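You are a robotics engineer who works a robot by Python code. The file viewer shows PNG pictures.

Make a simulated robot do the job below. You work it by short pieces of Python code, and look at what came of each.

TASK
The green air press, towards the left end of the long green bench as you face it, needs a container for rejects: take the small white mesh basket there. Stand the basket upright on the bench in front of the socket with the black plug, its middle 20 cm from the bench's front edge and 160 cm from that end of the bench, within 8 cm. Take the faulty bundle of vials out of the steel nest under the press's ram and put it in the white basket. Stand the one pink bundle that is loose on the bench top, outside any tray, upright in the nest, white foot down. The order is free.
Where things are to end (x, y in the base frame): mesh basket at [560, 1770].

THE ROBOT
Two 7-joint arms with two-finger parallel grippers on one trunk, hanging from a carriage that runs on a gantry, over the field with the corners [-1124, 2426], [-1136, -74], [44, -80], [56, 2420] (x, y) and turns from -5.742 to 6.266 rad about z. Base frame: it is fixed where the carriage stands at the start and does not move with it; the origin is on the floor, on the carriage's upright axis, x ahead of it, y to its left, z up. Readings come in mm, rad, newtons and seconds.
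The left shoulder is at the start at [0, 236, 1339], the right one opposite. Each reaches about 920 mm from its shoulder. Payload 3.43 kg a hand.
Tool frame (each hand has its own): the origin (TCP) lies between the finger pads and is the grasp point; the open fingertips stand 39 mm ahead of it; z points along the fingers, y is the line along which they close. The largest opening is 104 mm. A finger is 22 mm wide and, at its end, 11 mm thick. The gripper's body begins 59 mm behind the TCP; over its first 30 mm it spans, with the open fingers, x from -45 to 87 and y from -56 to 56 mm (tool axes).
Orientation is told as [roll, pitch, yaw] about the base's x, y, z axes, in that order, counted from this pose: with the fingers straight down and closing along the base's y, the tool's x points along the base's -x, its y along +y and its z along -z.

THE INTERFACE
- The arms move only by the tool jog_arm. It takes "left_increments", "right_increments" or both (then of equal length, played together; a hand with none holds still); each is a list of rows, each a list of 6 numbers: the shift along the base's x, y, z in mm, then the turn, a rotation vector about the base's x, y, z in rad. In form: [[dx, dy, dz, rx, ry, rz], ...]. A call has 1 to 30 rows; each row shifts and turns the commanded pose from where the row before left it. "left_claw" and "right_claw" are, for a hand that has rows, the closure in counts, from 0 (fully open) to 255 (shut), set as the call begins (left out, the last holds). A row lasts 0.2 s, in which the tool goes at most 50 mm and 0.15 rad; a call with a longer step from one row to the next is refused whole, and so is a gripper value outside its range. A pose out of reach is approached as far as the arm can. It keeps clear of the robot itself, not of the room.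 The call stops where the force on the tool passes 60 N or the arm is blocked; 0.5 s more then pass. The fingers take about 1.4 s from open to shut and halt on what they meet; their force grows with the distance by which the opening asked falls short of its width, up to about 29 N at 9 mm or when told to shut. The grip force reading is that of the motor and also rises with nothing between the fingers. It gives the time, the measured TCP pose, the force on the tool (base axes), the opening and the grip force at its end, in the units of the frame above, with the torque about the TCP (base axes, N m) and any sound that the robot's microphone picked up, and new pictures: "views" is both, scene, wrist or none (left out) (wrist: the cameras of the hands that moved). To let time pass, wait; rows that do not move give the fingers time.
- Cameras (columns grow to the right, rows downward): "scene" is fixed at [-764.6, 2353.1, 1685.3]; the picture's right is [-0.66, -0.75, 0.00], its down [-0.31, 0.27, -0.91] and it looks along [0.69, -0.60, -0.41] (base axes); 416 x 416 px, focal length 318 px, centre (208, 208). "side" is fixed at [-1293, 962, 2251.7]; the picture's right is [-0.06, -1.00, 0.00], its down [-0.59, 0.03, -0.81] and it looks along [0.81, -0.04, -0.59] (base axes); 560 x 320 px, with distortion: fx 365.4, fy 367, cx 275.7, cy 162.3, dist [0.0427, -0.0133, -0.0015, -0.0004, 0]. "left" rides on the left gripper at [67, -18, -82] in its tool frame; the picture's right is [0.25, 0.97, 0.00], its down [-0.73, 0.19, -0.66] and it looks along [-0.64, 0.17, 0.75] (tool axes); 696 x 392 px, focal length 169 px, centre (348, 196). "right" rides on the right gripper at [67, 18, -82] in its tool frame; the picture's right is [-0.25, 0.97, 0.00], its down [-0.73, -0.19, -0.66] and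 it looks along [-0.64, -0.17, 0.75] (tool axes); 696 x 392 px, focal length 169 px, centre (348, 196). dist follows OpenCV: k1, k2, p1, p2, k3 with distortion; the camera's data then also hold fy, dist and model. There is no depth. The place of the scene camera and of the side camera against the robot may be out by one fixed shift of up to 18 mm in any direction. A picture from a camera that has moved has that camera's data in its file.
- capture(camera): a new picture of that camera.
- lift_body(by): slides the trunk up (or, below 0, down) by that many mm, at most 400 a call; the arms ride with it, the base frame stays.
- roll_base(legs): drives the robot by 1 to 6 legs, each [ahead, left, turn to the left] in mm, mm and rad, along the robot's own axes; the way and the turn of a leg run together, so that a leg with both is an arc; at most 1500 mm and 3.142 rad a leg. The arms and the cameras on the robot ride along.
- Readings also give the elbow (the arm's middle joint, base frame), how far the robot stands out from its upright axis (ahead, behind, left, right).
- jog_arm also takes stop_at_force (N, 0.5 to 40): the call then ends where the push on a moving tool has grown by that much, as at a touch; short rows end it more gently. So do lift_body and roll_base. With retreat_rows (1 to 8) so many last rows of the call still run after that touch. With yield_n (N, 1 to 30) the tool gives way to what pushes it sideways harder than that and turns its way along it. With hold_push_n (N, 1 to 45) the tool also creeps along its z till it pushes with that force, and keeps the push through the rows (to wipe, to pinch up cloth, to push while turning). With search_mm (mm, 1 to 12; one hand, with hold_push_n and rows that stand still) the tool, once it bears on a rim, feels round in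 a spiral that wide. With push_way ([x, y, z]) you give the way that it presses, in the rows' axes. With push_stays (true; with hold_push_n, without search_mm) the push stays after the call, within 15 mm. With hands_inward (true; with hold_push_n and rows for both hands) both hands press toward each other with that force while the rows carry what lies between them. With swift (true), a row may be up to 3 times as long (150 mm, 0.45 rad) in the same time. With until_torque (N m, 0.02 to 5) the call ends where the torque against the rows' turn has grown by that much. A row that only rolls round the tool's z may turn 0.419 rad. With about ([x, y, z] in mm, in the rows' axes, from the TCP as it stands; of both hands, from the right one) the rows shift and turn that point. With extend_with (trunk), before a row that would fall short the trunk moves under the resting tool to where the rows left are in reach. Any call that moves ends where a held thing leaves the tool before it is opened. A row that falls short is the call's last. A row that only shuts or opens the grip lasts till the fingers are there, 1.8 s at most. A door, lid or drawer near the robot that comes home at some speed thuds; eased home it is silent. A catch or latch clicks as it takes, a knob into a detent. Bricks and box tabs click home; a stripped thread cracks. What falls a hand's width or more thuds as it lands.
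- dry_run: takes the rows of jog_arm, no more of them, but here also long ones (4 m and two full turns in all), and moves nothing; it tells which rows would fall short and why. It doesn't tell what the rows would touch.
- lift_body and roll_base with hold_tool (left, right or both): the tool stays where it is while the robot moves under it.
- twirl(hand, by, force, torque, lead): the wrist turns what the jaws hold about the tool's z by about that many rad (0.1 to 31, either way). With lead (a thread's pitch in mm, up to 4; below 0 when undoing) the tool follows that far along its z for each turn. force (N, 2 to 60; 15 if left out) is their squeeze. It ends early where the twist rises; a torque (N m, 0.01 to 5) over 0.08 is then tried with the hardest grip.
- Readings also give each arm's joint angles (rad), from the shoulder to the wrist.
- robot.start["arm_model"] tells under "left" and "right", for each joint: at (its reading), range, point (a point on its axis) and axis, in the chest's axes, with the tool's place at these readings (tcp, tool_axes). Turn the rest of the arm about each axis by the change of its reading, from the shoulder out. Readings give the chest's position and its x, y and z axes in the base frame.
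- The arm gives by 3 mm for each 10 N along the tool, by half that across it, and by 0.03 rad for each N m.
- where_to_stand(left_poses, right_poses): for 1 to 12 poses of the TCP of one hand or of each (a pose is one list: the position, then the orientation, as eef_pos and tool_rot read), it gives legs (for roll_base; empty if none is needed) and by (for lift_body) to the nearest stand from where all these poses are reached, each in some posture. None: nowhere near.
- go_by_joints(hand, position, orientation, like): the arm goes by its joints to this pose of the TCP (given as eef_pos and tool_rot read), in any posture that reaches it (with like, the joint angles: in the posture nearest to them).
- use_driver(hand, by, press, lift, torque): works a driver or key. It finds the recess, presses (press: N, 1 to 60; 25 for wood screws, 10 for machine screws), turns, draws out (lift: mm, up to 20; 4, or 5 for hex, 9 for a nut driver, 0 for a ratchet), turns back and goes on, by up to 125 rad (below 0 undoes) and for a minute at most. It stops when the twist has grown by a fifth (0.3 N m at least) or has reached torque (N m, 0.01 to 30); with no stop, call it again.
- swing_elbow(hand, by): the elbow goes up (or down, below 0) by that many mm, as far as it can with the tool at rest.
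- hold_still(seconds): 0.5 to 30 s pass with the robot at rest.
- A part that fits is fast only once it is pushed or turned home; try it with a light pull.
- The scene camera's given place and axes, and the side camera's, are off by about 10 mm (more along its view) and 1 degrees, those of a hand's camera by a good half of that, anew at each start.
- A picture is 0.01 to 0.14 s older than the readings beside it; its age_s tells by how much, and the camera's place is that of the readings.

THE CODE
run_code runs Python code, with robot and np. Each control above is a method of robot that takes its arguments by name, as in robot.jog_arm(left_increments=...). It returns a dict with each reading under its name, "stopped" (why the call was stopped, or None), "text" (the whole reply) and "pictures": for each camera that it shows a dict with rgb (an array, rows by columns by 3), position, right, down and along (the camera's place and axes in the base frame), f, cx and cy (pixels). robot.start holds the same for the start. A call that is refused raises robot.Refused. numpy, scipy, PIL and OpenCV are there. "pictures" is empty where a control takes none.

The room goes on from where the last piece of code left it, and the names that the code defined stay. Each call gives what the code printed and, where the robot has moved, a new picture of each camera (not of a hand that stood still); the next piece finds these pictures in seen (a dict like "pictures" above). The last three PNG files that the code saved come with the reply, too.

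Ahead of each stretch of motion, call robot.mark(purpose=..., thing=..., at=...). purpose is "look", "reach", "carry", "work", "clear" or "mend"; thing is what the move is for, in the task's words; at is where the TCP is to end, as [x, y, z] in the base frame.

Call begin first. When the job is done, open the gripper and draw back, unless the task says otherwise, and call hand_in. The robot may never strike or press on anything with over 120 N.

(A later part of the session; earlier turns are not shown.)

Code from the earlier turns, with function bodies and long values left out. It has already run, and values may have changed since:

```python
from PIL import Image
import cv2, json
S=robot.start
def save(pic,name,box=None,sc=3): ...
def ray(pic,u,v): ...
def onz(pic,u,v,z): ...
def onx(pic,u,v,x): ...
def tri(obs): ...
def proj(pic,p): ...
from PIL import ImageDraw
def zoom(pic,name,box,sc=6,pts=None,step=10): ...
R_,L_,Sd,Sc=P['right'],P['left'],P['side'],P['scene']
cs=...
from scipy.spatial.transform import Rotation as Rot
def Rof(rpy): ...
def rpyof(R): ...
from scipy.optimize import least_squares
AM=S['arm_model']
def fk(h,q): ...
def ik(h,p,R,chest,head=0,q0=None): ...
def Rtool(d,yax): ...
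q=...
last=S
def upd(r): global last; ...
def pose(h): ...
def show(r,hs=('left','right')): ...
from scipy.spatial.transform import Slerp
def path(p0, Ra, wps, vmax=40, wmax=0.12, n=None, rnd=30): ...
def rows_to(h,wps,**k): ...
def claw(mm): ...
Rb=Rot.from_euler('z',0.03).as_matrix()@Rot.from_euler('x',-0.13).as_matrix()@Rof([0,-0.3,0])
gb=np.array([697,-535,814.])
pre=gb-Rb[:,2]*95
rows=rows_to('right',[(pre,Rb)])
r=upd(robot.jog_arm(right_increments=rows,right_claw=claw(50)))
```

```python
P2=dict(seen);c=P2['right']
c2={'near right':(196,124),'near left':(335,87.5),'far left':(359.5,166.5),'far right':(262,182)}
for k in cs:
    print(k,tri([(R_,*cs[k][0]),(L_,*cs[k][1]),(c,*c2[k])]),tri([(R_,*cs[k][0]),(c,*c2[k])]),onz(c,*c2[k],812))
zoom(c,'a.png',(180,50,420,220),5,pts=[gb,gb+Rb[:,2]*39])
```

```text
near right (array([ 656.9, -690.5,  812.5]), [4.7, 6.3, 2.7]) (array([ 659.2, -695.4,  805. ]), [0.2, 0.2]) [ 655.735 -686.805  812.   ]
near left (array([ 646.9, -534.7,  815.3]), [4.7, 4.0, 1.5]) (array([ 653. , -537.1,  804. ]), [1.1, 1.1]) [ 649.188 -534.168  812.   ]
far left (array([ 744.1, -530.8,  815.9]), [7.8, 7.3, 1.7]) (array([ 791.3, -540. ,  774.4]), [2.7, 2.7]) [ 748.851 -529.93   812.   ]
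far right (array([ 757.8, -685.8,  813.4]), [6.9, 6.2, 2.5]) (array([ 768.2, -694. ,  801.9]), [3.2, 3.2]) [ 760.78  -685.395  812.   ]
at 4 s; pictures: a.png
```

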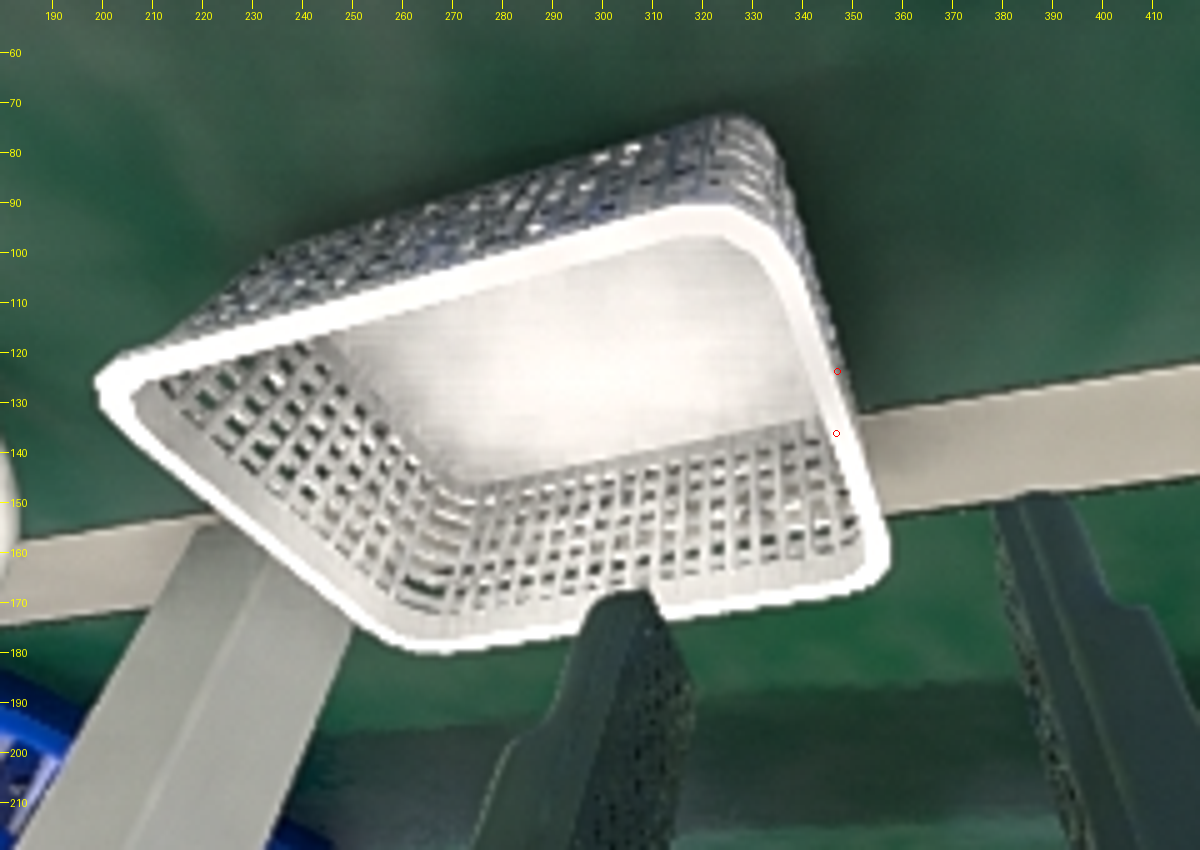

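```python
Rb=Rot.from_euler('z',0.045).as_matrix()@Rot.from_euler('x',-0.12).as_matrix()@Rof([0,-0.3,0])
gb=np.array([696,-536,813.])
r=upd(robot.jog_arm(right_increments=rows_to('right',[(gb,Rb)],vmax=25),views='wrist'));show(r,['right'])
if r['stopped'] is None and np.linalg.norm(r['right_wrist_force'])<4:
    r=upd(robot.jog_arm(right_increments=[[0]*6],right_claw=255));show(r,['right'])
```

```text
stopped None clock 6.0 base [39.9, -69.0, -0.0] chest [39.9, -73.2, 1337.0]
right [693.9, -535.5, 811.4] [-0.136, -0.301, 0.084] F [0.1, 0.9, -0.4] M [0.01, 0.01, 0.03] open 50.8 0.0 q [0.328, 0.934, 0.017, 0.274, 2.852, 1.047, 2.47] elb [308.3, -400.8, 1177.9]
stopped None clock 7.4 base [40.0, -69.0, -0.0] chest [39.3, -72.4, 1337.6]
right [694.1, -536.3, 812.0] [-0.134, -0.296, 0.083] F [0.1, 0.5, -0.1] M [-0.03, -0.02, 0.02] open 2.8 25.3 q [0.33, 0.967, -0.042, 0.302, 2.852, 1.054, 2.464] elb [305.4, -400.8, 1179.9]
at 7 s; pictures: scene, right, side
```

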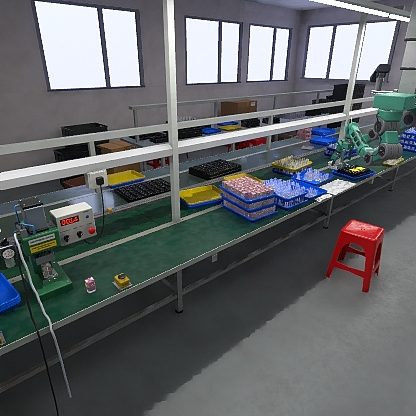

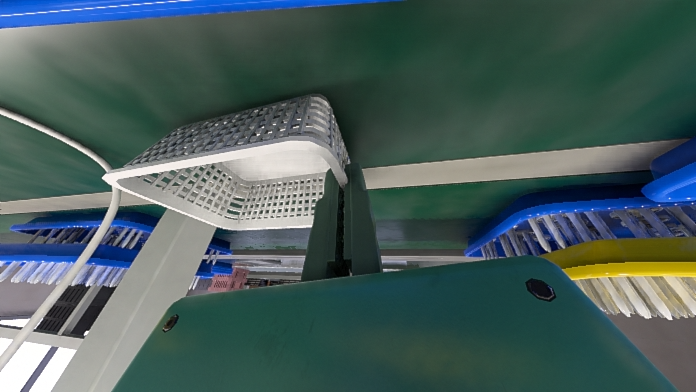

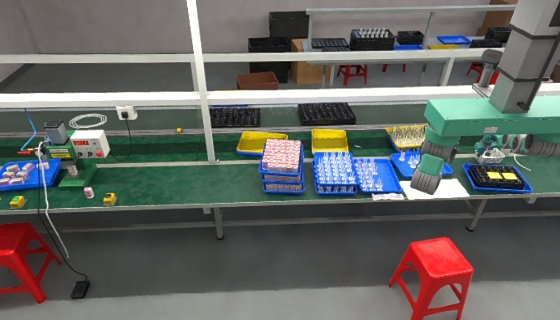

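```python
Pg=dict(seen);pg,Rg=pose('right')
robot.mark(purpose='carry',thing='small white mesh basket',at=[555,1845,812])
rows=rows_to('right',[([682,-534,925],Rg),([490,-500,1065],Rg)],vmax=35)
print(robot.dry_run(right_increments=rows)['text'])
r=upd(robot.jog_arm(right_increments=rows));show(r)
```

```text
every row is in reach
stopped None clock 10.4 base [40.0, -69.0, -0.0] chest [39.2, -72.4, 1337.6]
left [368.4, -78.8, 1034.6] [0.001, 0.0, -0.003] F [-0.9, 0.0, 0.1] M [-0.02, 0.01, -0.01] open 103.8 0.0 q [-0.63, -0.572, 1.365, 1.237, 1.192, -2.749, 1.822] elb [85.4, 130.6, 1115.7]
right [490.8, -497.2, 1067.3] [-0.13, -0.297, 0.081] F [-0.3, -1.5, -1.2] M [0.05, -0.01, -0.03] open 2.8 25.7 q [0.405, -0.372, 1.178, 1.323, 2.339, 2.274, 1.857] elb [116.4, -341.7, 1102.2]
at 10 s; pictures: scene, right, side
```

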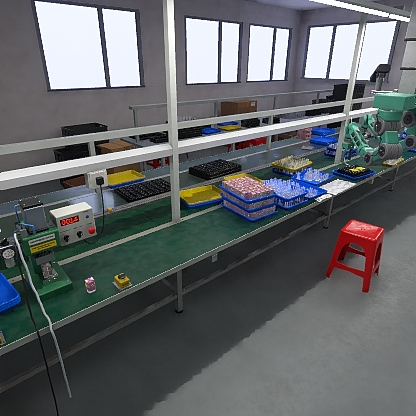

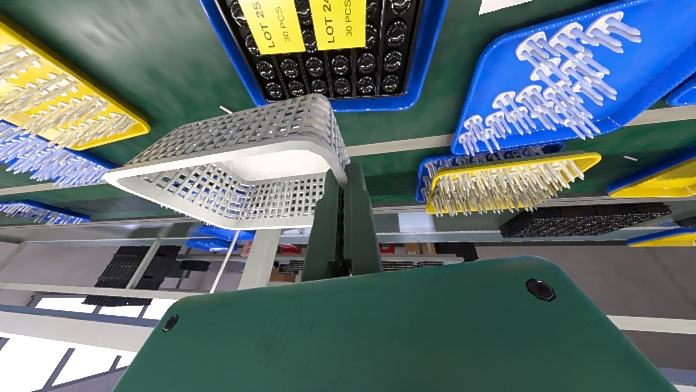

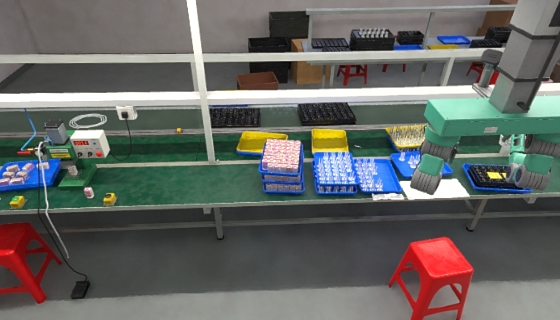

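```python
def Rt(tilt,yaw=0,up=False):
    R=Rot.from_euler('z',yaw).as_matrix()@Rof([0,-(np.pi/2-np.radians(tilt)),0])
    return R@Rot.from_euler('z',np.pi).as_matrix() if up else R
def sim(h,p0,Ra,q0,wps,chest,head=0,verbose=True):
    q=np.array(q0,float);out=[]
    for w in wps:
        rows,PP,RR=path(p0,Ra,[w]);me=0;mj=0
        for i in range(1,len(PP)):
            qn,e,pp=ik(h,PP[i],RR[i].as_matrix(),chest,head,q);me=max(me,e);mj=max(mj,abs(qn-q).max());q=qn
        if verbose: print('  ',np.round(w[0]),q.round(2),'err',round(me,1),'jump',round(mj,2),'J4',pp[3].round())
        p0,Ra=w
    return q
for by in (1850,1950):
  ch=np.array([10,by,1337.]);print('stand',by)
  sim('left',ch+[329,-5,-303],Rof([0,0,0]),last['left_joint angles'],[([480,2119,900],Rt(30)),([580,2119,855],Rt(30)),([460,2119,880],Rt(30)),([500,1800,880],Rt(60,-.5)),([550,1775,800],Rt(65,-.5)),([380,1994,860],Rt(30)),([438,1994,795],Rt(30)),([480,2119,880],Rt(30))],ch)
```

```text
stand 1850
   [ 480 2119  900] [ 0.12 -0.62  0.41  1.79  0.36 -0.64 -0.06] err 0.0 jump 0.26 J4 [ -80. 2075. 1039.]
   [ 580 2119  855] [ 0.09 -0.25  0.34  1.42  0.3  -0.54 -0.05] err 0.0 jump 0.13 J4 [  22. 2087. 1023.]
   [ 460 2119  880] [ 0.12 -0.66  0.37  1.81  0.38 -0.57 -0.12] err 0.0 jump 0.1 J4 [ -97. 2072. 1043.]
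   [ 500 1800  880] [-0.53 -0.11  0.52  1.31  0.39 -1.43  0.45] err 0.0 jump 0.11 J4 [  81. 2044. 1044.]
   [ 550 1775  800] [-0.53  0.26  0.32  0.9   0.33 -1.23  0.37] err 0.0 jump 0.13 J4 [ 149. 2005. 1066.]
   [ 380 1994  860] [-0.46 -0.78  0.27  1.93 -0.63 -0.66  1.13] err 0.0 jump 0.17 J4 [-134. 2157. 1063.]
   [ 438 1994  795] [-0.36 -0.53  0.21  1.64 -0.7  -0.5   1.09] err 0.0 jump 0.1 J4 [ -80. 2120. 1032.]
   [ 480 2119  880] [ 0.12 -0.6   0.38  1.75  0.36 -0.58 -0.09] err 0.0 jump 0.35 J4 [ -78. 2076. 1037.]
stand 1950
   [ 480 2119  900] [-0.23 -0.62  0.45  1.76 -0.2  -0.67  0.6 ] err 0.0 jump 0.25 J4 [ -73. 2205. 1040.]
   [ 580 2119  855] [-0.17 -0.26  0.38  1.38 -0.18 -0.56  0.52] err 0.0 jump 0.13 J4 [  26. 2183. 1025.]
   [ 460 2119  880] [-0.25 -0.66  0.41  1.77 -0.28 -0.61  0.66] err 0.0 jump 0.1 J4 [ -89. 2211. 1043.]
   [ 500 1800  880] [-0.7   0.11  0.49  1.08  0.28 -1.37  0.61] err 0.0 jump 0.12 J4 [ 117. 2096. 1064.]
   [ 550 1775  800] [-0.67  0.59  0.17  0.59  0.2  -1.08  0.5 ] err 0.0 jump 0.15 J4 [ 189. 2043. 1112.]
   [ 380 1994  860] [-0.81 -0.62  0.32  1.77 -0.68 -1.02  1.49] err 0.0 jump 0.2 J4 [ -63. 2262. 1040.]
   [ 438 1994  795] [-0.67 -0.4   0.24  1.5  -0.8  -0.8   1.47] err 0.0 jump 0.09 J4 [ -29. 2217. 1022.]
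   [ 480 2119  880] [-0.23 -0.6   0.42  1.71 -0.24 -0.62  0.62] err 0.0 jump 0.23 J4 [ -71. 2205. 1038.]
at 10 s; pictures: none, as the robot has not moved
```

```python
r=upd(robot.roll_base(legs=[[-23,1450,0],[-7,470,0]]));show(r)
```

```text
stopped None clock 20.1 base [34.3, 1851.3, -0.013] chest [31.3, 1848.6, 1338.3]
left [361.6, 1840.1, 1033.5] [-0.001, 0.001, -0.016] F [0.7, -0.4, -0.1] M [-0.02, -0.01, 0.01] open 103.8 0.1 q [-0.63, -0.572, 1.363, 1.237, 1.192, -2.749, 1.822] elb [78.1, 2054.1, 1116.7]
right [479.2, 1416.0, 1067.3] [-0.133, -0.298, 0.069] F [-0.6, 0.2, -0.8] M [0.01, -0.02, 0.02] open 2.8 25.1 q [0.405, -0.37, 1.176, 1.323, 2.34, 2.271, 1.857] elb [105.5, 1582.4, 1099.8]
at 20 s; pictures: scene, right, left, side
```

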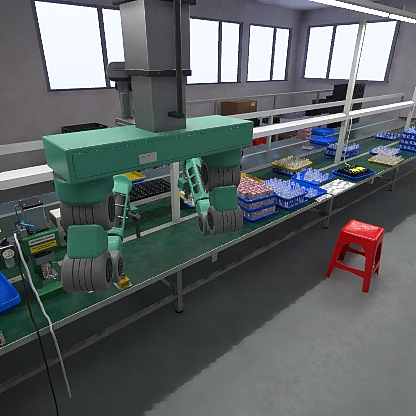

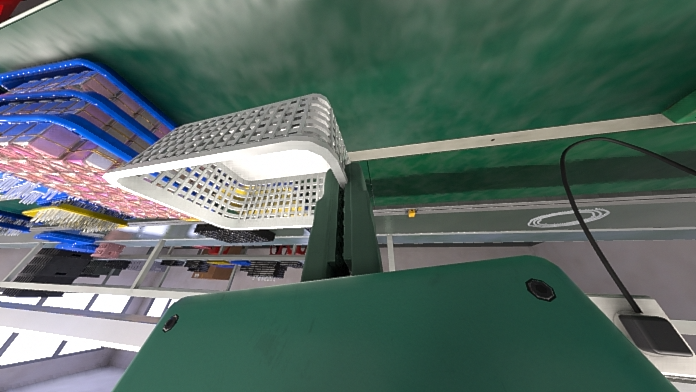

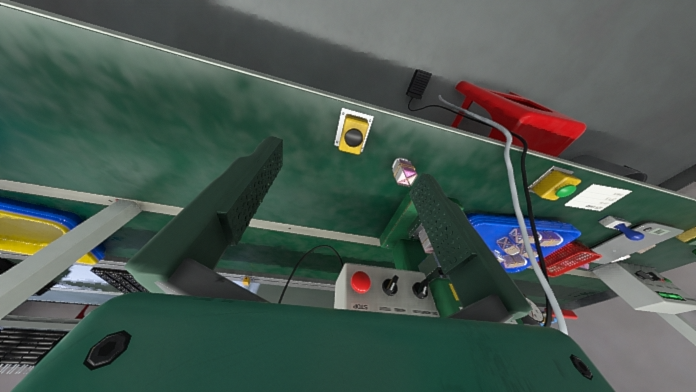

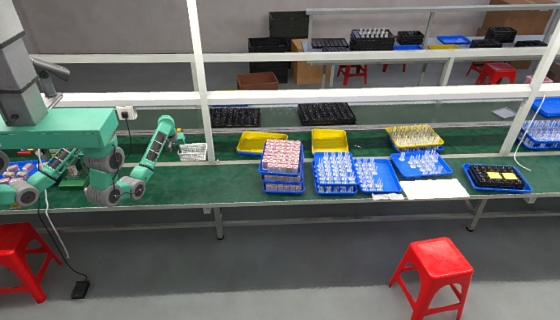

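```python
P3=dict(seen);L3=P3['left']
zoom(L3,'a.png',(320,140,480,330),6)
zoom(Sc,'b.png',(10,190,110,305),10)
zoom(Sd,'c.png',(30,110,130,215),10)
```

```text
at 20 s; pictures: a.png, b.png, c.png
```

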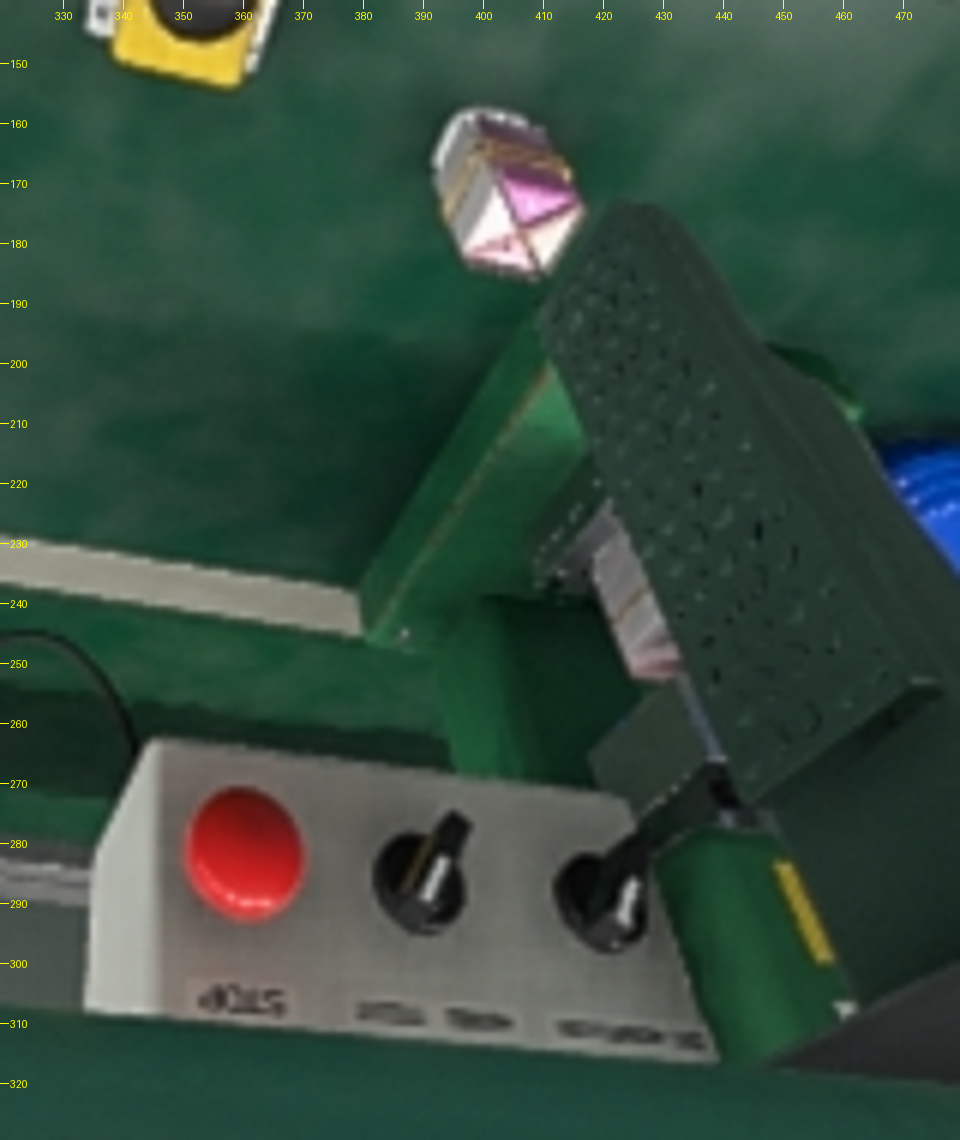

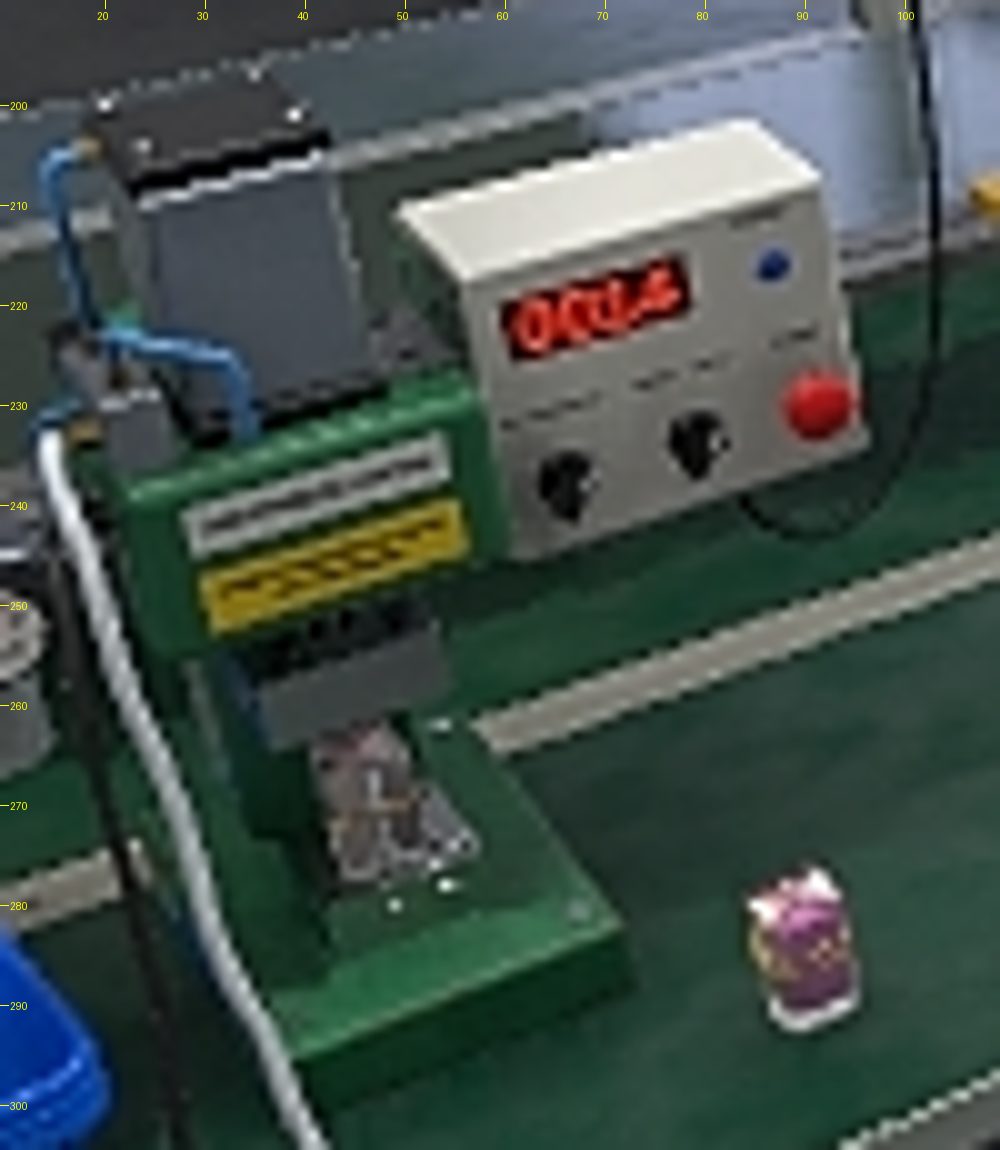

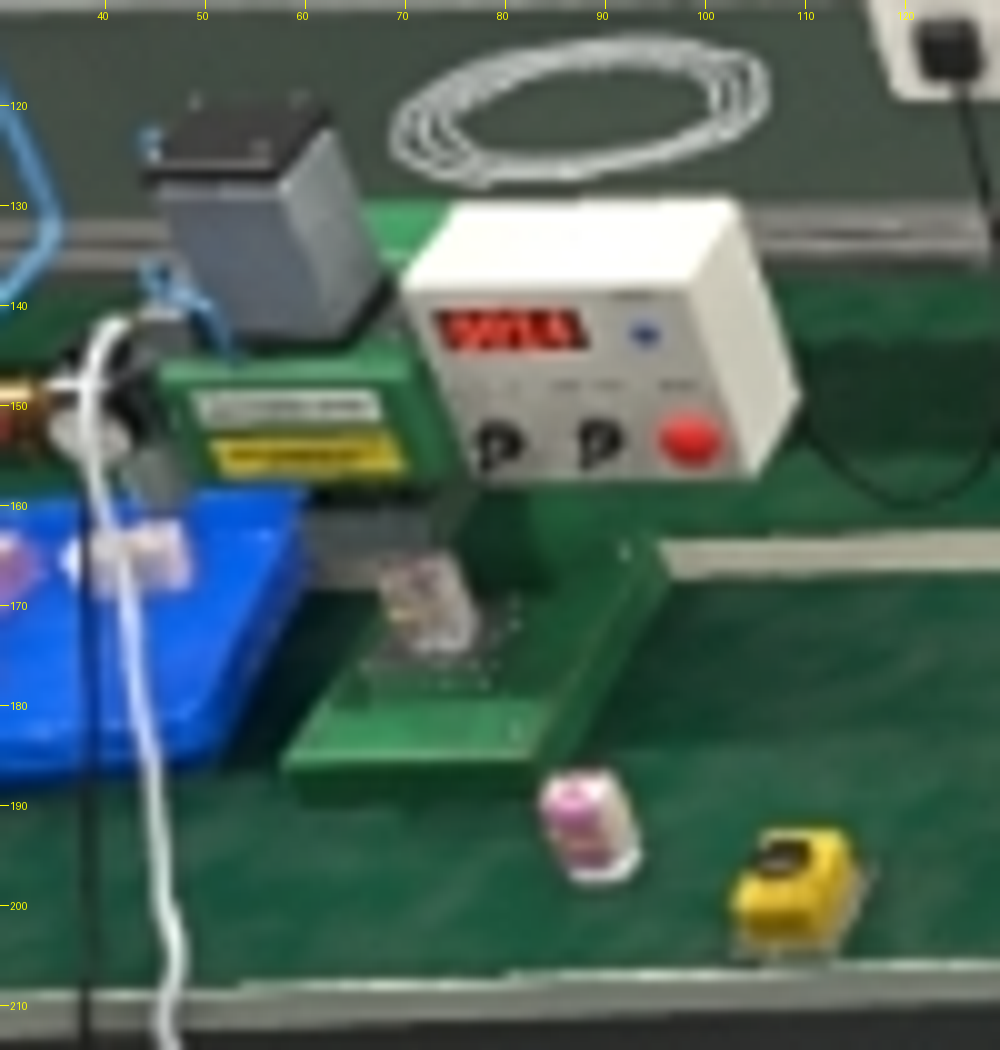

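```python
print('box corner',tri([(L3,346,262.5),(Sc,96,234),(Sd,105,157)]))
print('red',tri([(L3,360.3,282),(Sc,91.2,230),(Sd,98.3,153.3)]))
print('knob',tri([(L3,420,290),(Sc,66,237.5),(Sd,79.2,153.5)]))
print('button',tri([(L3,353,138),(Sc,121,275.5),(Sd,107.7,195.2)]))
print('loose top',tri([(L3,406,177),(Sc,88.7,279),(Sd,87,188.7)]))
print('base rear corner',tri([(L3,381,247),(Sc,56,261),(Sd,95,163.3)]))
print('base fl corner',tri([(L3,464,208),(Sc,39,295.5),(Sd,58,186)]))
print('label corner',tri([(L3,449,283),(Sc,56.5,244.8),(Sd,70,156.3)]))
print('head bottom',onx(Sc,58,246,535),onx(Sc,27,256,535))
print('ram plate',tri([(L3,433,252),(Sc,55,258.5),(Sd,74,165)]))
print('edge',[onz(L3,u,v,750) for u,v in [(70,21),(300,86),(400,115),(600,172)]])
# white cable: match scene points to the curve in the side picture / left picture
def match(picA,ptsA,picB,curveB):
    cb=np.array(curveB,float);t=np.linspace(0,len(cb)-1,300);cb=np.c_[np.interp(t,range(len(cb)),cb[:,0]),np.interp(t,range(len(cb)),cb[:,1])]
    return [min((tri([(picA,*a),(picB,*b)]) for b in cb),key=lambda x:x[1][0]) for a in ptsA]
for m in match(Sc,[(14.5,234),(21,255),(28,275),(35,292),(41,305),(48,317),(52,330)],Sd,[(41,142),(38.5,148),(41,163),(43.5,180),(45.5,197),(47.3,205),(46.5,213),(50,222),(68,257)]): print(m)
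```

```text
box corner (array([ 570.8, 1888.1,  963.3]), [5.0, 6.6, 1.7])
red (array([ 557.1, 1910.7,  999.8]), [5.5, 7.7, 2.7])
knob (array([ 565.5, 2021.5,  998.1]), [6.8, 7.6, 2.6])
button (array([ 412.7, 1863.9,  798.4]), [4.2, 5.4, 3.3])
loose top (array([ 460.7, 1993.7,  815.7]), [4.8, 5.1, 3.4])
base rear corner (array([ 741.3, 2047.3,  799.6]), [9.4, 9.4, 1.4])
base fl corner (array([ 518.7, 2189.9,  799. ]), [9.8, 9.0, 2.7])
label corner (array([ 548.4, 2070.1,  989.2]), [5.9, 9.1, 3.8])
head bottom [ 535.    2066.692  978.349] [ 535.    2187.199  979.553]
ram plate (array([ 571.3, 2083.2,  912.6]), [7.3, 7.6, 0.4])
edge [array([ 362.965, 1408.34 ,  750.   ]), array([ 364.837, 1750.778,  750.   ]), array([ 367.218, 1950.769,  750.   ]), array([ 371.654, 2508.064,  750.   ])]
(array([ 549.8, 2206.3, 1081.7]), [0.2, 0.2])
(array([ 501.3, 2210. , 1009.8]), [0.5, 0.5])
(array([ 466.1, 2209.9,  935.2]), [0.3, 0.3])
(array([ 429.6, 2207.1,  873.6]), [0.2, 0.2])
(array([ 397.8, 2203.4,  828. ]), [0.1, 0.1])
(array([ 367.2, 2195.3,  784. ]), [0.2, 0.2])
(array([ 334.8, 2198.2,  743.2]), [0.3, 0.3])
at 20 s; pictures: none, as the robot has not moved
```

```python
Rp=Rot.from_euler('z',-0.02).as_matrix()@Rg
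pb=np.array([547,1830,812.])
robot.mark(purpose='carry',thing='small white mesh basket',at=pb.tolist())
rr=rows_to('right',[(pb+[-8,-50,60],Rp),(pb+[0,0,14],Rp)],n=18)
rl=rows_to('left',[([455,2112,905],Rt(28))],n=15)+[[0]*6]*3
print(robot.dry_run(right_increments=rr,left_increments=rl)['text'])
```

```text
right hand would fall short: row 17, 18 (row 17: joint 7 at its end (1 is at the shoulder); short by 8.0 mm and 0.0 rad; no clear posture reaches the last pose from here; it does with the tool turned by [0.349, 0.384, 0.052] rad about the base axes; with extend_with the robot looks for a place from which the rows are in reach)
at 20 s; pictures: scene, side
```

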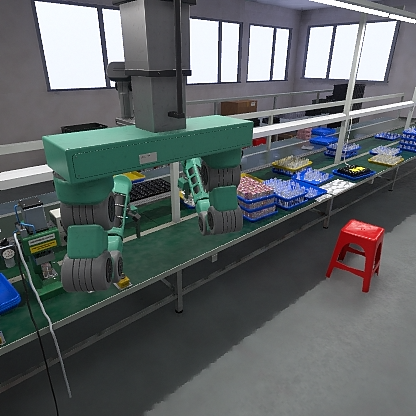

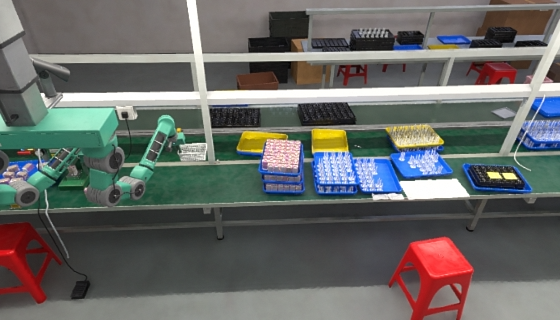

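```python
ch=np.array(last['chest position']);hd=last['robot x, y, heading'][2]
for yw in (0,0.1,0.2,0.3,0.5):
    Rz=Rot.from_euler('z',yw).as_matrix();Rp=Rz@Rg;pb=np.r_[557,1762,812]-Rz@[9.4,-73,0]
    print(yw);sim('right',*pose('right'),last['right_joint angles'],[(pb+[-8,-50,60],Rp),(pb,Rp),(pb-Rp[:,2]*70,Rp)],ch,hd)
    rr=rows_to('right',[(pb+[-8,-50,60],Rp),(pb,Rp)],n=18)
    print(robot.dry_run(right_increments=rr,left_increments=rl)['text'])
```

```text
0
   [ 540. 1785.  872.] [-0.43 -0.08  0.69  1.09  2.38  1.76  2.95] err 0.0 jump 0.1 J4 [ 129. 1657. 1066.]
   [ 548. 1835.  812.] [-0.49  0.45 -0.23  1.4   2.41  1.7   3.  ] err 13.2 jump 0.48 J4 [ 154. 1678. 1043.]
   [ 527. 1843.  878.] [-0.54  0.38 -0.2   1.6   2.27  1.92  2.96] err 10.0 jump 0.08 J4 [ 138. 1677. 1036.]
right hand would fall short: row 17, 18 (row 17: joint 7 at its end (1 is at the shoulder); short by 16.0 mm and 0.0 rad; no clear posture reaches the last pose from here; it does with the tool turned by [0.332, 0.401, 0.052] rad about the base axes; with extend_with the robot looks for a place from which the rows are in reach)
0.1
   [ 532. 1784.  872.] [-0.42 -0.13  0.71  1.12  2.41  1.74  2.85] err 0.0 jump 0.09 J4 [ 119. 1652. 1063.]
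   [ 540. 1834.  812.] [-0.5   0.23  0.12  1.25  2.43  1.63  3.  ] err 0.0 jump 0.38 J4 [ 141. 1673. 1042.]
   [ 519. 1839.  878.] [-0.53  0.13  0.23  1.42  2.32  1.88  2.88] err 0.0 jump 0.08 J4 [ 126. 1669. 1040.]
every row is in reach
0.2
   [ 525. 1782.  872.] [-0.41 -0.18  0.73  1.16  2.45  1.72  2.75] err 0.0 jump 0.09 J4 [ 109. 1646. 1061.]
   [ 533. 1832.  812.] [-0.5  -0.    0.58  0.98  2.49  1.53  2.94] err 0.0 jump 0.06 J4 [ 133. 1668. 1061.]
   [ 511. 1835.  878.] [-0.52 -0.14  0.73  1.13  2.4   1.76  2.84] err 0.0 jump 0.07 J4 [ 114. 1661. 1064.]
every row is in reach
0.3
   [ 518. 1779.  872.] [-0.4  -0.23  0.75  1.19  2.49  1.7   2.64] err 0.0 jump 0.08 J4 [  99. 1641. 1059.]
   [ 526. 1829.  812.] [-0.49 -0.06  0.6   1.01  2.53  1.52  2.83] err 0.0 jump 0.06 J4 [ 123. 1661. 1058.]
   [ 504. 1830.  878.] [-0.51 -0.19  0.74  1.17  2.44  1.74  2.74] err 0.0 jump 0.07 J4 [ 104. 1654. 1062.]
every row is in reach
0.5
   [ 506. 1772.  872.] [-0.36 -0.3   0.77  1.25  2.57  1.68  2.42] err 0.0 jump 0.07 J4 [  83. 1633. 1057.]
   [ 514. 1822.  812.] [-0.46 -0.14  0.64  1.08  2.61  1.5   2.6 ] err 0.0 jump 0.06 J4 [ 106. 1650. 1054.]
   [ 492. 1818.  878.] [-0.47 -0.29  0.78  1.24  2.52  1.71  2.52] err 0.0 jump 0.07 J4 [  85. 1641. 1058.]
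every row is in reach
at 20 s; pictures: scene, side
```

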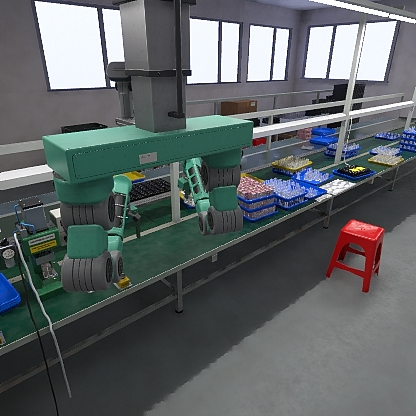

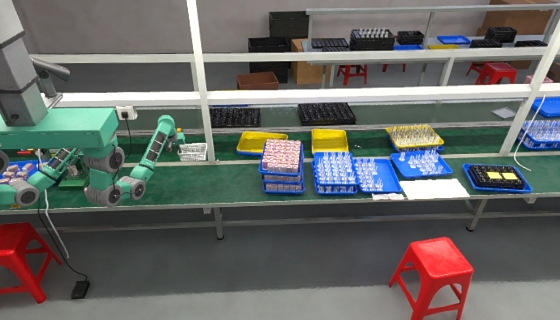

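```python
Rz=Rot.from_euler('z',0.25).as_matrix();Rp=Rz@Rg;pb=np.r_[560,1767,812]-Rz@[9.4,-73,0]
robot.mark(purpose='carry',thing='small white mesh basket',at=pb.tolist())
rr=rows_to('right',[(pb+[-8,-50,60],Rp),(pb+[0,0,12],Rp)],n=18)
rl=rows_to('left',[([455,2112,905],Rt(28))],n=14)+[[0]*6]*4
t=robot.dry_run(right_increments=rr,left_increments=rl)['text'];print(t)
if t.startswith('every'):
    r=upd(robot.jog_arm(right_increments=rr,left_increments=rl));show(r)
    if r['stopped'] is None:
        r=upd(robot.jog_arm(right_increments=[[0,0,-3,0,0,0]]*6,stop_at_force=3));show(r)
```

```text
every row is in reach
stopped None clock 24.3 base [34.3, 1851.8, -0.013] chest [31.8, 1851.0, 1337.9]
left [457.0, 2113.6, 903.1] [0.006, -1.08, -0.005] F [0.2, 0.2, 0.1] M [-0.01, 0.03, -0.02] open 103.8 0.1 q [0.133, -0.77, 0.365, 1.934, 0.37, -0.534, -0.133] elb [-107.8, 2070.0, 1058.1]
right [531.8, 1838.8, 823.4] [-0.133, -0.294, 0.331] F [0.1, 0.4, -0.3] M [0.06, -0.01, 0.01] open 2.8 25.0 q [-0.499, -0.019, 0.59, 1.011, 2.499, 1.566, 2.875] elb [129.2, 1672.4, 1061.0]
stopped stopped in row 6 (right hand): the force on the tool changed by as much as was asked; the commanded pose now lies on the row's line, as far along as the tool got clock 26.0 base [34.3, 1851.8, -0.013] chest [31.9, 1851.1, 1337.9]
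left [457.0, 2113.6, 903.1] [0.004, -1.08, -0.005] F [-0.1, 1.3, -0.6] M [0.01, -0.01, 0.03] open 103.8 0.1 q [0.133, -0.77, 0.365, 1.934, 0.372, -0.536, -0.133] elb [-107.8, 2070.0, 1058.1]
right [532.6, 1837.6, 812.4] [-0.135, -0.295, 0.331] F [-0.1, -0.1, 0.8] M [-0.06, -0.06, 0.0] open 2.8 25.1 q [-0.501, -0.003, 0.567, 0.993, 2.506, 1.534, 2.894] elb [133.2, 1669.4, 1059.2]
at 26 s; pictures: scene, right, left, side
```

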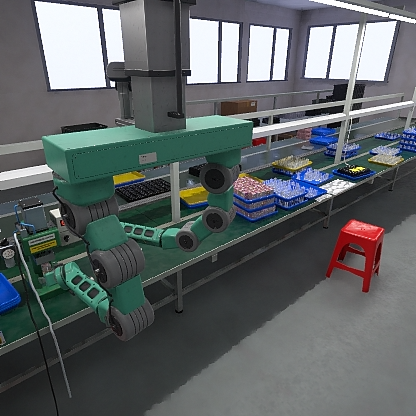

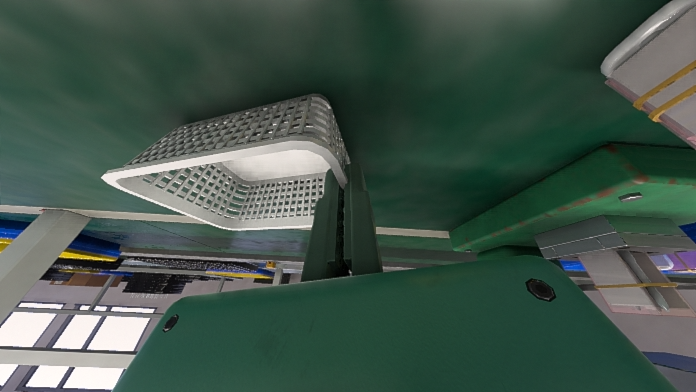

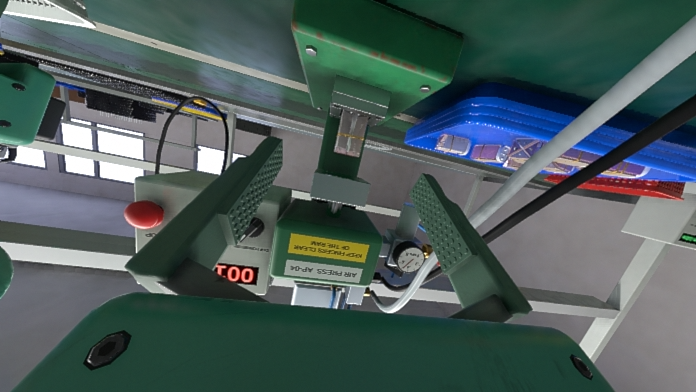

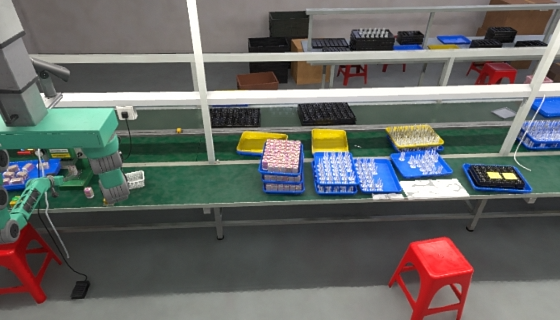

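```python
def cap(name,n=4):
    ps=[robot.capture(camera=name)['pictures'][name] for _ in range(n)]
    p=dict(ps[-1]);p['rgb']=np.mean([a['rgb'].astype(float) for a in ps],0)
    for k in ('position','right','down','along'): p[k]=np.mean([a[k] for a in ps],0)
    return p
def rect(pic,target,half,size=900,up=(0,0,1),gamma=0.7):
    # virtual upright camera looking at target; half = half width in mm at target
    o=np.array(pic['position'],float);a=np.array(target,float)-o;D=np.linalg.norm(a);a/=D
    rt=np.cross(a,up);rt/=np.linalg.norm(rt);dn=np.cross(a,rt);f=size/2*D/half
    u,v=np.meshgrid(np.arange(size),np.arange(size))
    d=a+((u-size/2)/f)[...,None]*rt+((v-size/2)/f)[...,None]*dn
    z=d@np.array(pic['along']);mx=pic['cx']+pic['f']*(d@np.array(pic['right']))/z;my=pic['cy']+pic['f']*(d@np.array(pic['down']))/z
    im=cv2.remap(pic['rgb'].astype(np.float32),(mx-.5).astype(np.float32),(my-.5).astype(np.float32),cv2.INTER_CUBIC)
    im=255*(np.clip(im,0,255)/255)**gamma
    return dict(rgb=im,position=o,along=a,right=rt,down=dn,f=f,cx=size/2,cy=size/2)
def vsave(v,name,pts=None,lines=None):
    im=Image.fromarray(v['rgb'].astype(np.uint8));d=ImageDraw.Draw(im)
    for u in range(100,im.width,100):
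        d.line([u,0,u,8],fill='yellow');d.text((u-8,10),str(u),fill='yellow');d.line([0,u,8,u],fill='yellow');d.text((10,u-5),str(u),fill='yellow')
    for p in (pts if pts is not None else []):
        x,y=proj(v,p);d.ellipse([x-3,y-3,x+3,y+3],outline='red')
    for a,b in (lines or []):
        d.line([*proj(v,a),*proj(v,b)],fill='cyan')
    im.save(name)
L4=cap('left');R4=cap('right');pgp,Rgp=pose('right')
vL4=rect(L4,[598,2120,865],80);vR4=rect(R4,[598,2120,865],80)
vsave(vL4,'a.png');vsave(vR4,'b.png')
vR4b=rect(R4,[460,1994,785],60);vsave(vR4b,'c.png')
print(L4['position'],R4['position'])
```

```text
[ 350.9 2097.   882.1] [ 440.8 1837.9  868.9]
at 26 s; pictures: a.png, b.png, c.png
```

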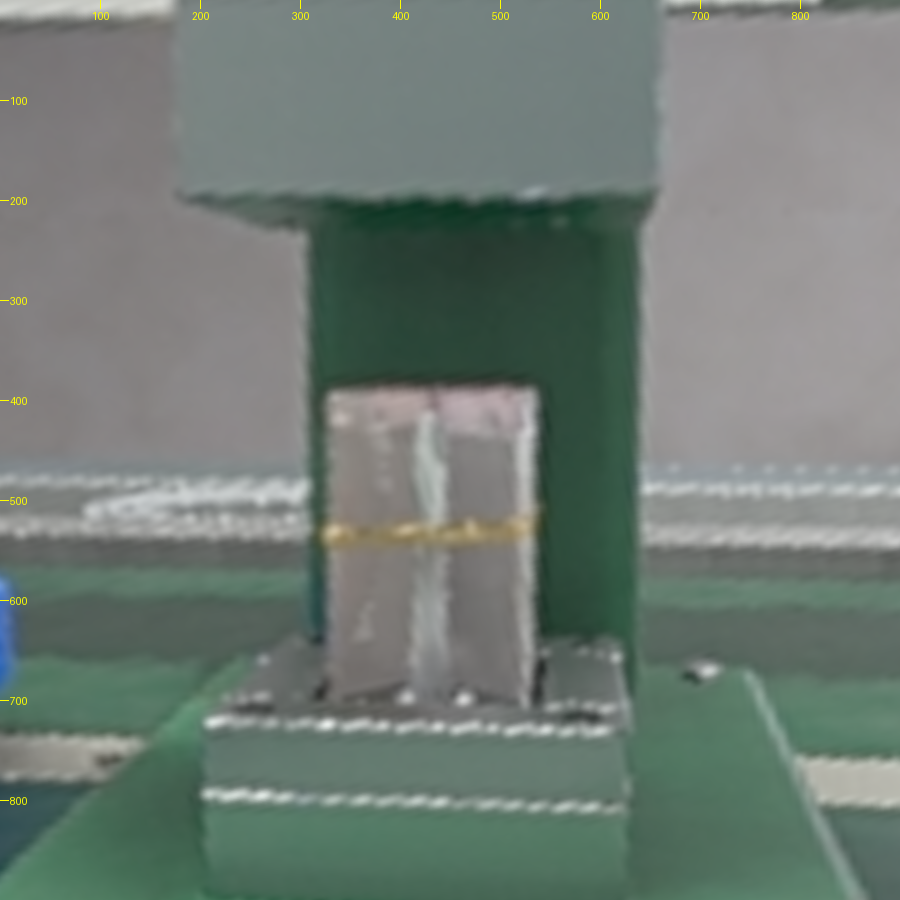

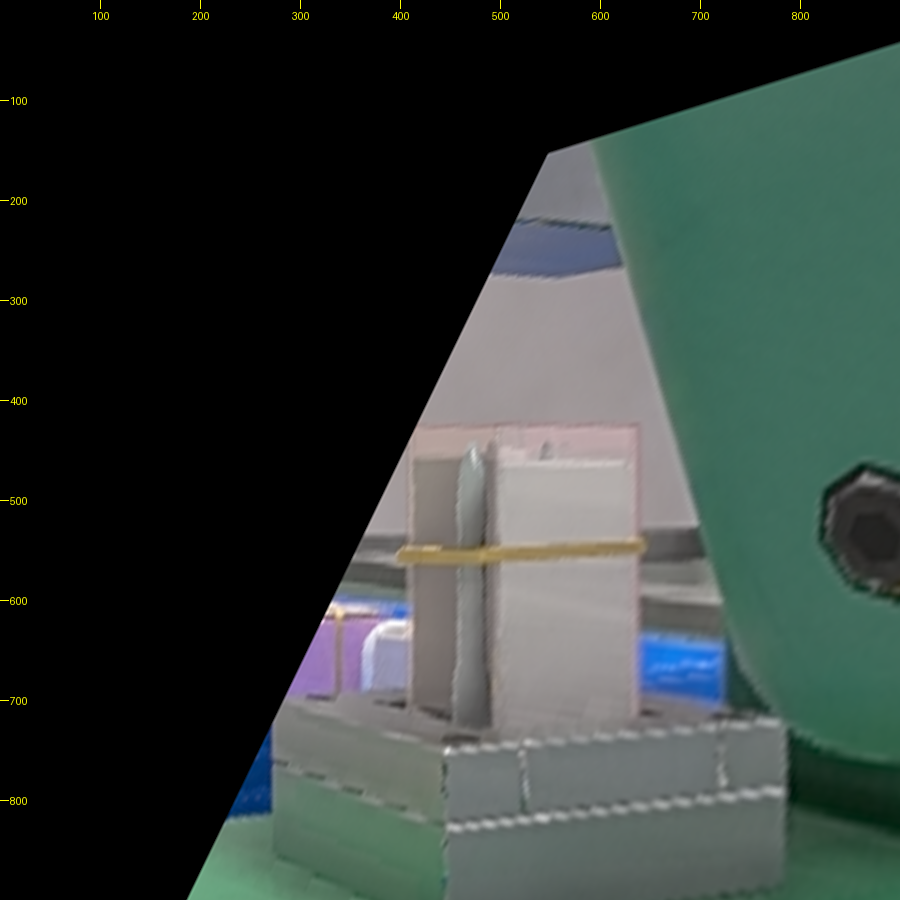

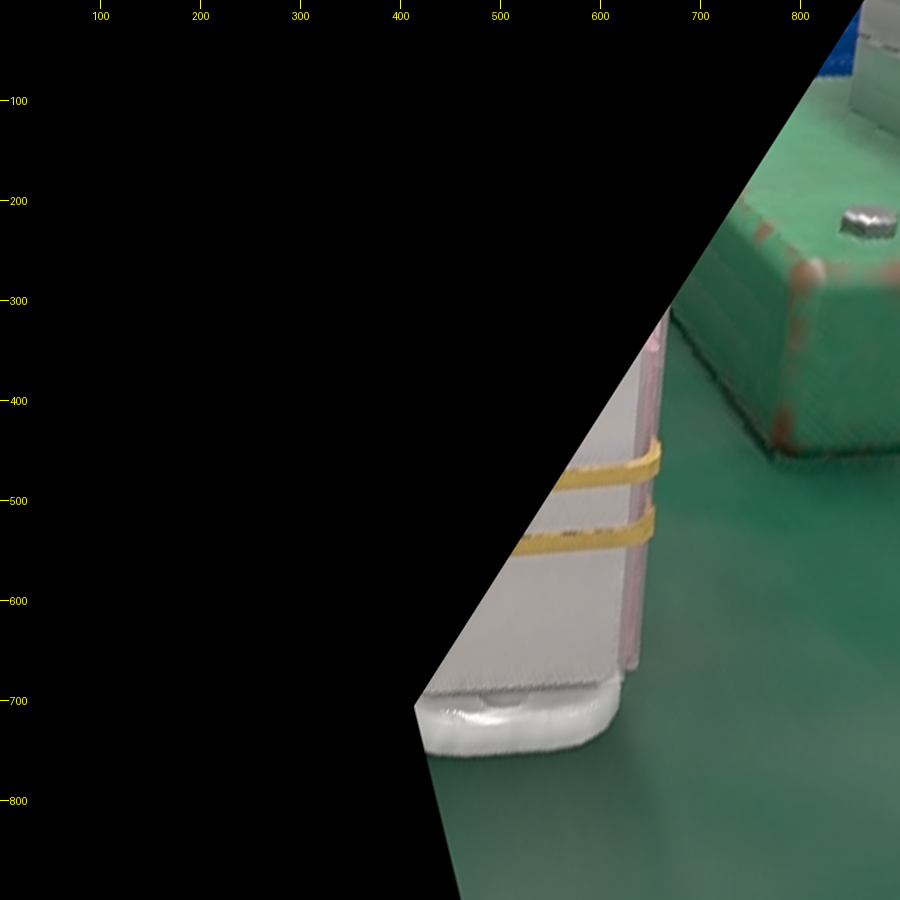

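```python
print('bundle top FR',tri([(vL4,538,388),(vR4,496,426)]))
print('bundle top FL',tri([(vL4,327,389),(vR4,408,428)]))
print('nest top FR',tri([(vL4,628,733),(vR4,444,750)]))
print('nest top FL',tri([(vL4,203,720),(vR4,272,697)]))
print('nest mid FR',tri([(vL4,626,809),(vR4,446,828)]))
print('nest mid FL',tri([(vL4,204,795),(vR4,274,761)]))
print('nest top BR',tri([(vL4,617,641),(vR4,784,720)]))
for u,v in [(178,195),(660,192)]: print('ram',onx(vL4,u,v,572))
print('bundle BR',[ (lambda o,d:o+d*(2104-o[1])/d[1])(*ray(vR4,u,425)) for u in (496,639)])
print('base FR top',tri([(L4,291,26),(R4,611,144)]))
print('screw',tri([(L4,311.5,51),(R4,630,196)]))
vL4c=rect(L4,[560,2120,900],220);vsave(vL4c,'a.png')
```

```text
bundle top FR (array([ 598.5, 2104.5,  872.6]), [3.4, 3.4])
bundle top FL (array([ 601.7, 2142.8,  872.3]), [3.4, 3.4])
nest top FR (array([ 579.7, 2088.8,  818.8]), [0.8, 0.8])
nest top FL (array([ 581.7, 2161. ,  818.2]), [1.3, 1.3])
nest mid FR (array([ 580.1, 2089. ,  806.1]), [0.6, 0.6])
nest mid FL (array([ 582.1, 2161.1,  805.3]), [0.9, 0.9])
nest top BR (array([ 648.4, 2088.8,  819.1]), [1.7, 1.7])
ram [ 572.    2161.278  907.408]
ram [ 572.    2084.903  907.076]
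bundle BR [array([ 598.04 , 2104.   ,  869.421]), array([ 627.593, 2104.   ,  869.445])]
base FR top (array([ 529.3, 2040.9,  769.6]), [13.3, 13.3])
screw (array([ 545.7, 2062.9,  789.5]), [0.2, 0.2])
at 26 s; pictures: a.png
```

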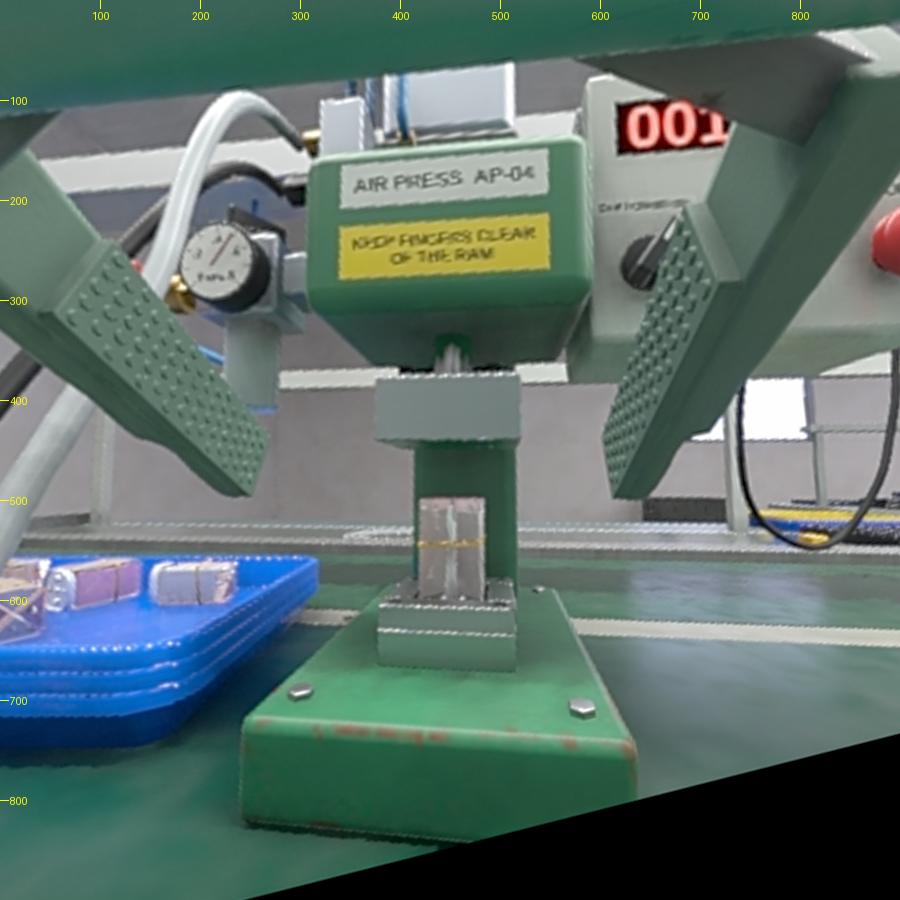

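```python
p,R=pose('right')
park=np.array([420,1540,940.]);Rpark=Rt(55,1.0)
rr=rows_to('right',[(p-R[:,2]*85+[0,-5,0],R),(park,Rpark)],vmax=38,rnd=25)
t=robot.dry_run(right_increments=rr)['text'];print(t)
sim('right',p,R,last['right_joint angles'],[(p-R[:,2]*85,R),(park,Rpark)],np.array(last['chest position']),hd)
if t.startswith('every'):
    robot.mark(purpose='clear',thing='small white mesh basket',at=park.tolist())
    r=upd(robot.jog_arm(right_increments=[[0]*6],right_claw=claw(36)));show(r,['right'])
    r=upd(robot.jog_arm(right_increments=rr));show(r)
```

```text
right hand would fall short: row 10, 11, 12 (row 10: joint 3, 5 at its end (1 is at the shoulder); short by 23.0 mm and 0.07 rad; another posture of the arm reaches the last pose; with extend_with the robot looks for a place from which the rows are in reach)
   [ 506. 1840.  893.] [-0.53 -0.16  0.74  1.18  2.39  1.8   2.77] err 0.0 jump 0.09 J4 [ 110. 1661. 1064.]
   [ 420. 1540.  940.] [ 0.48  0.04 -0.23  2.16  2.86  2.38  0.96] err 9.4 jump 0.6 J4 [  39. 1610. 1010.]
at 26 s; pictures: scene, side
```

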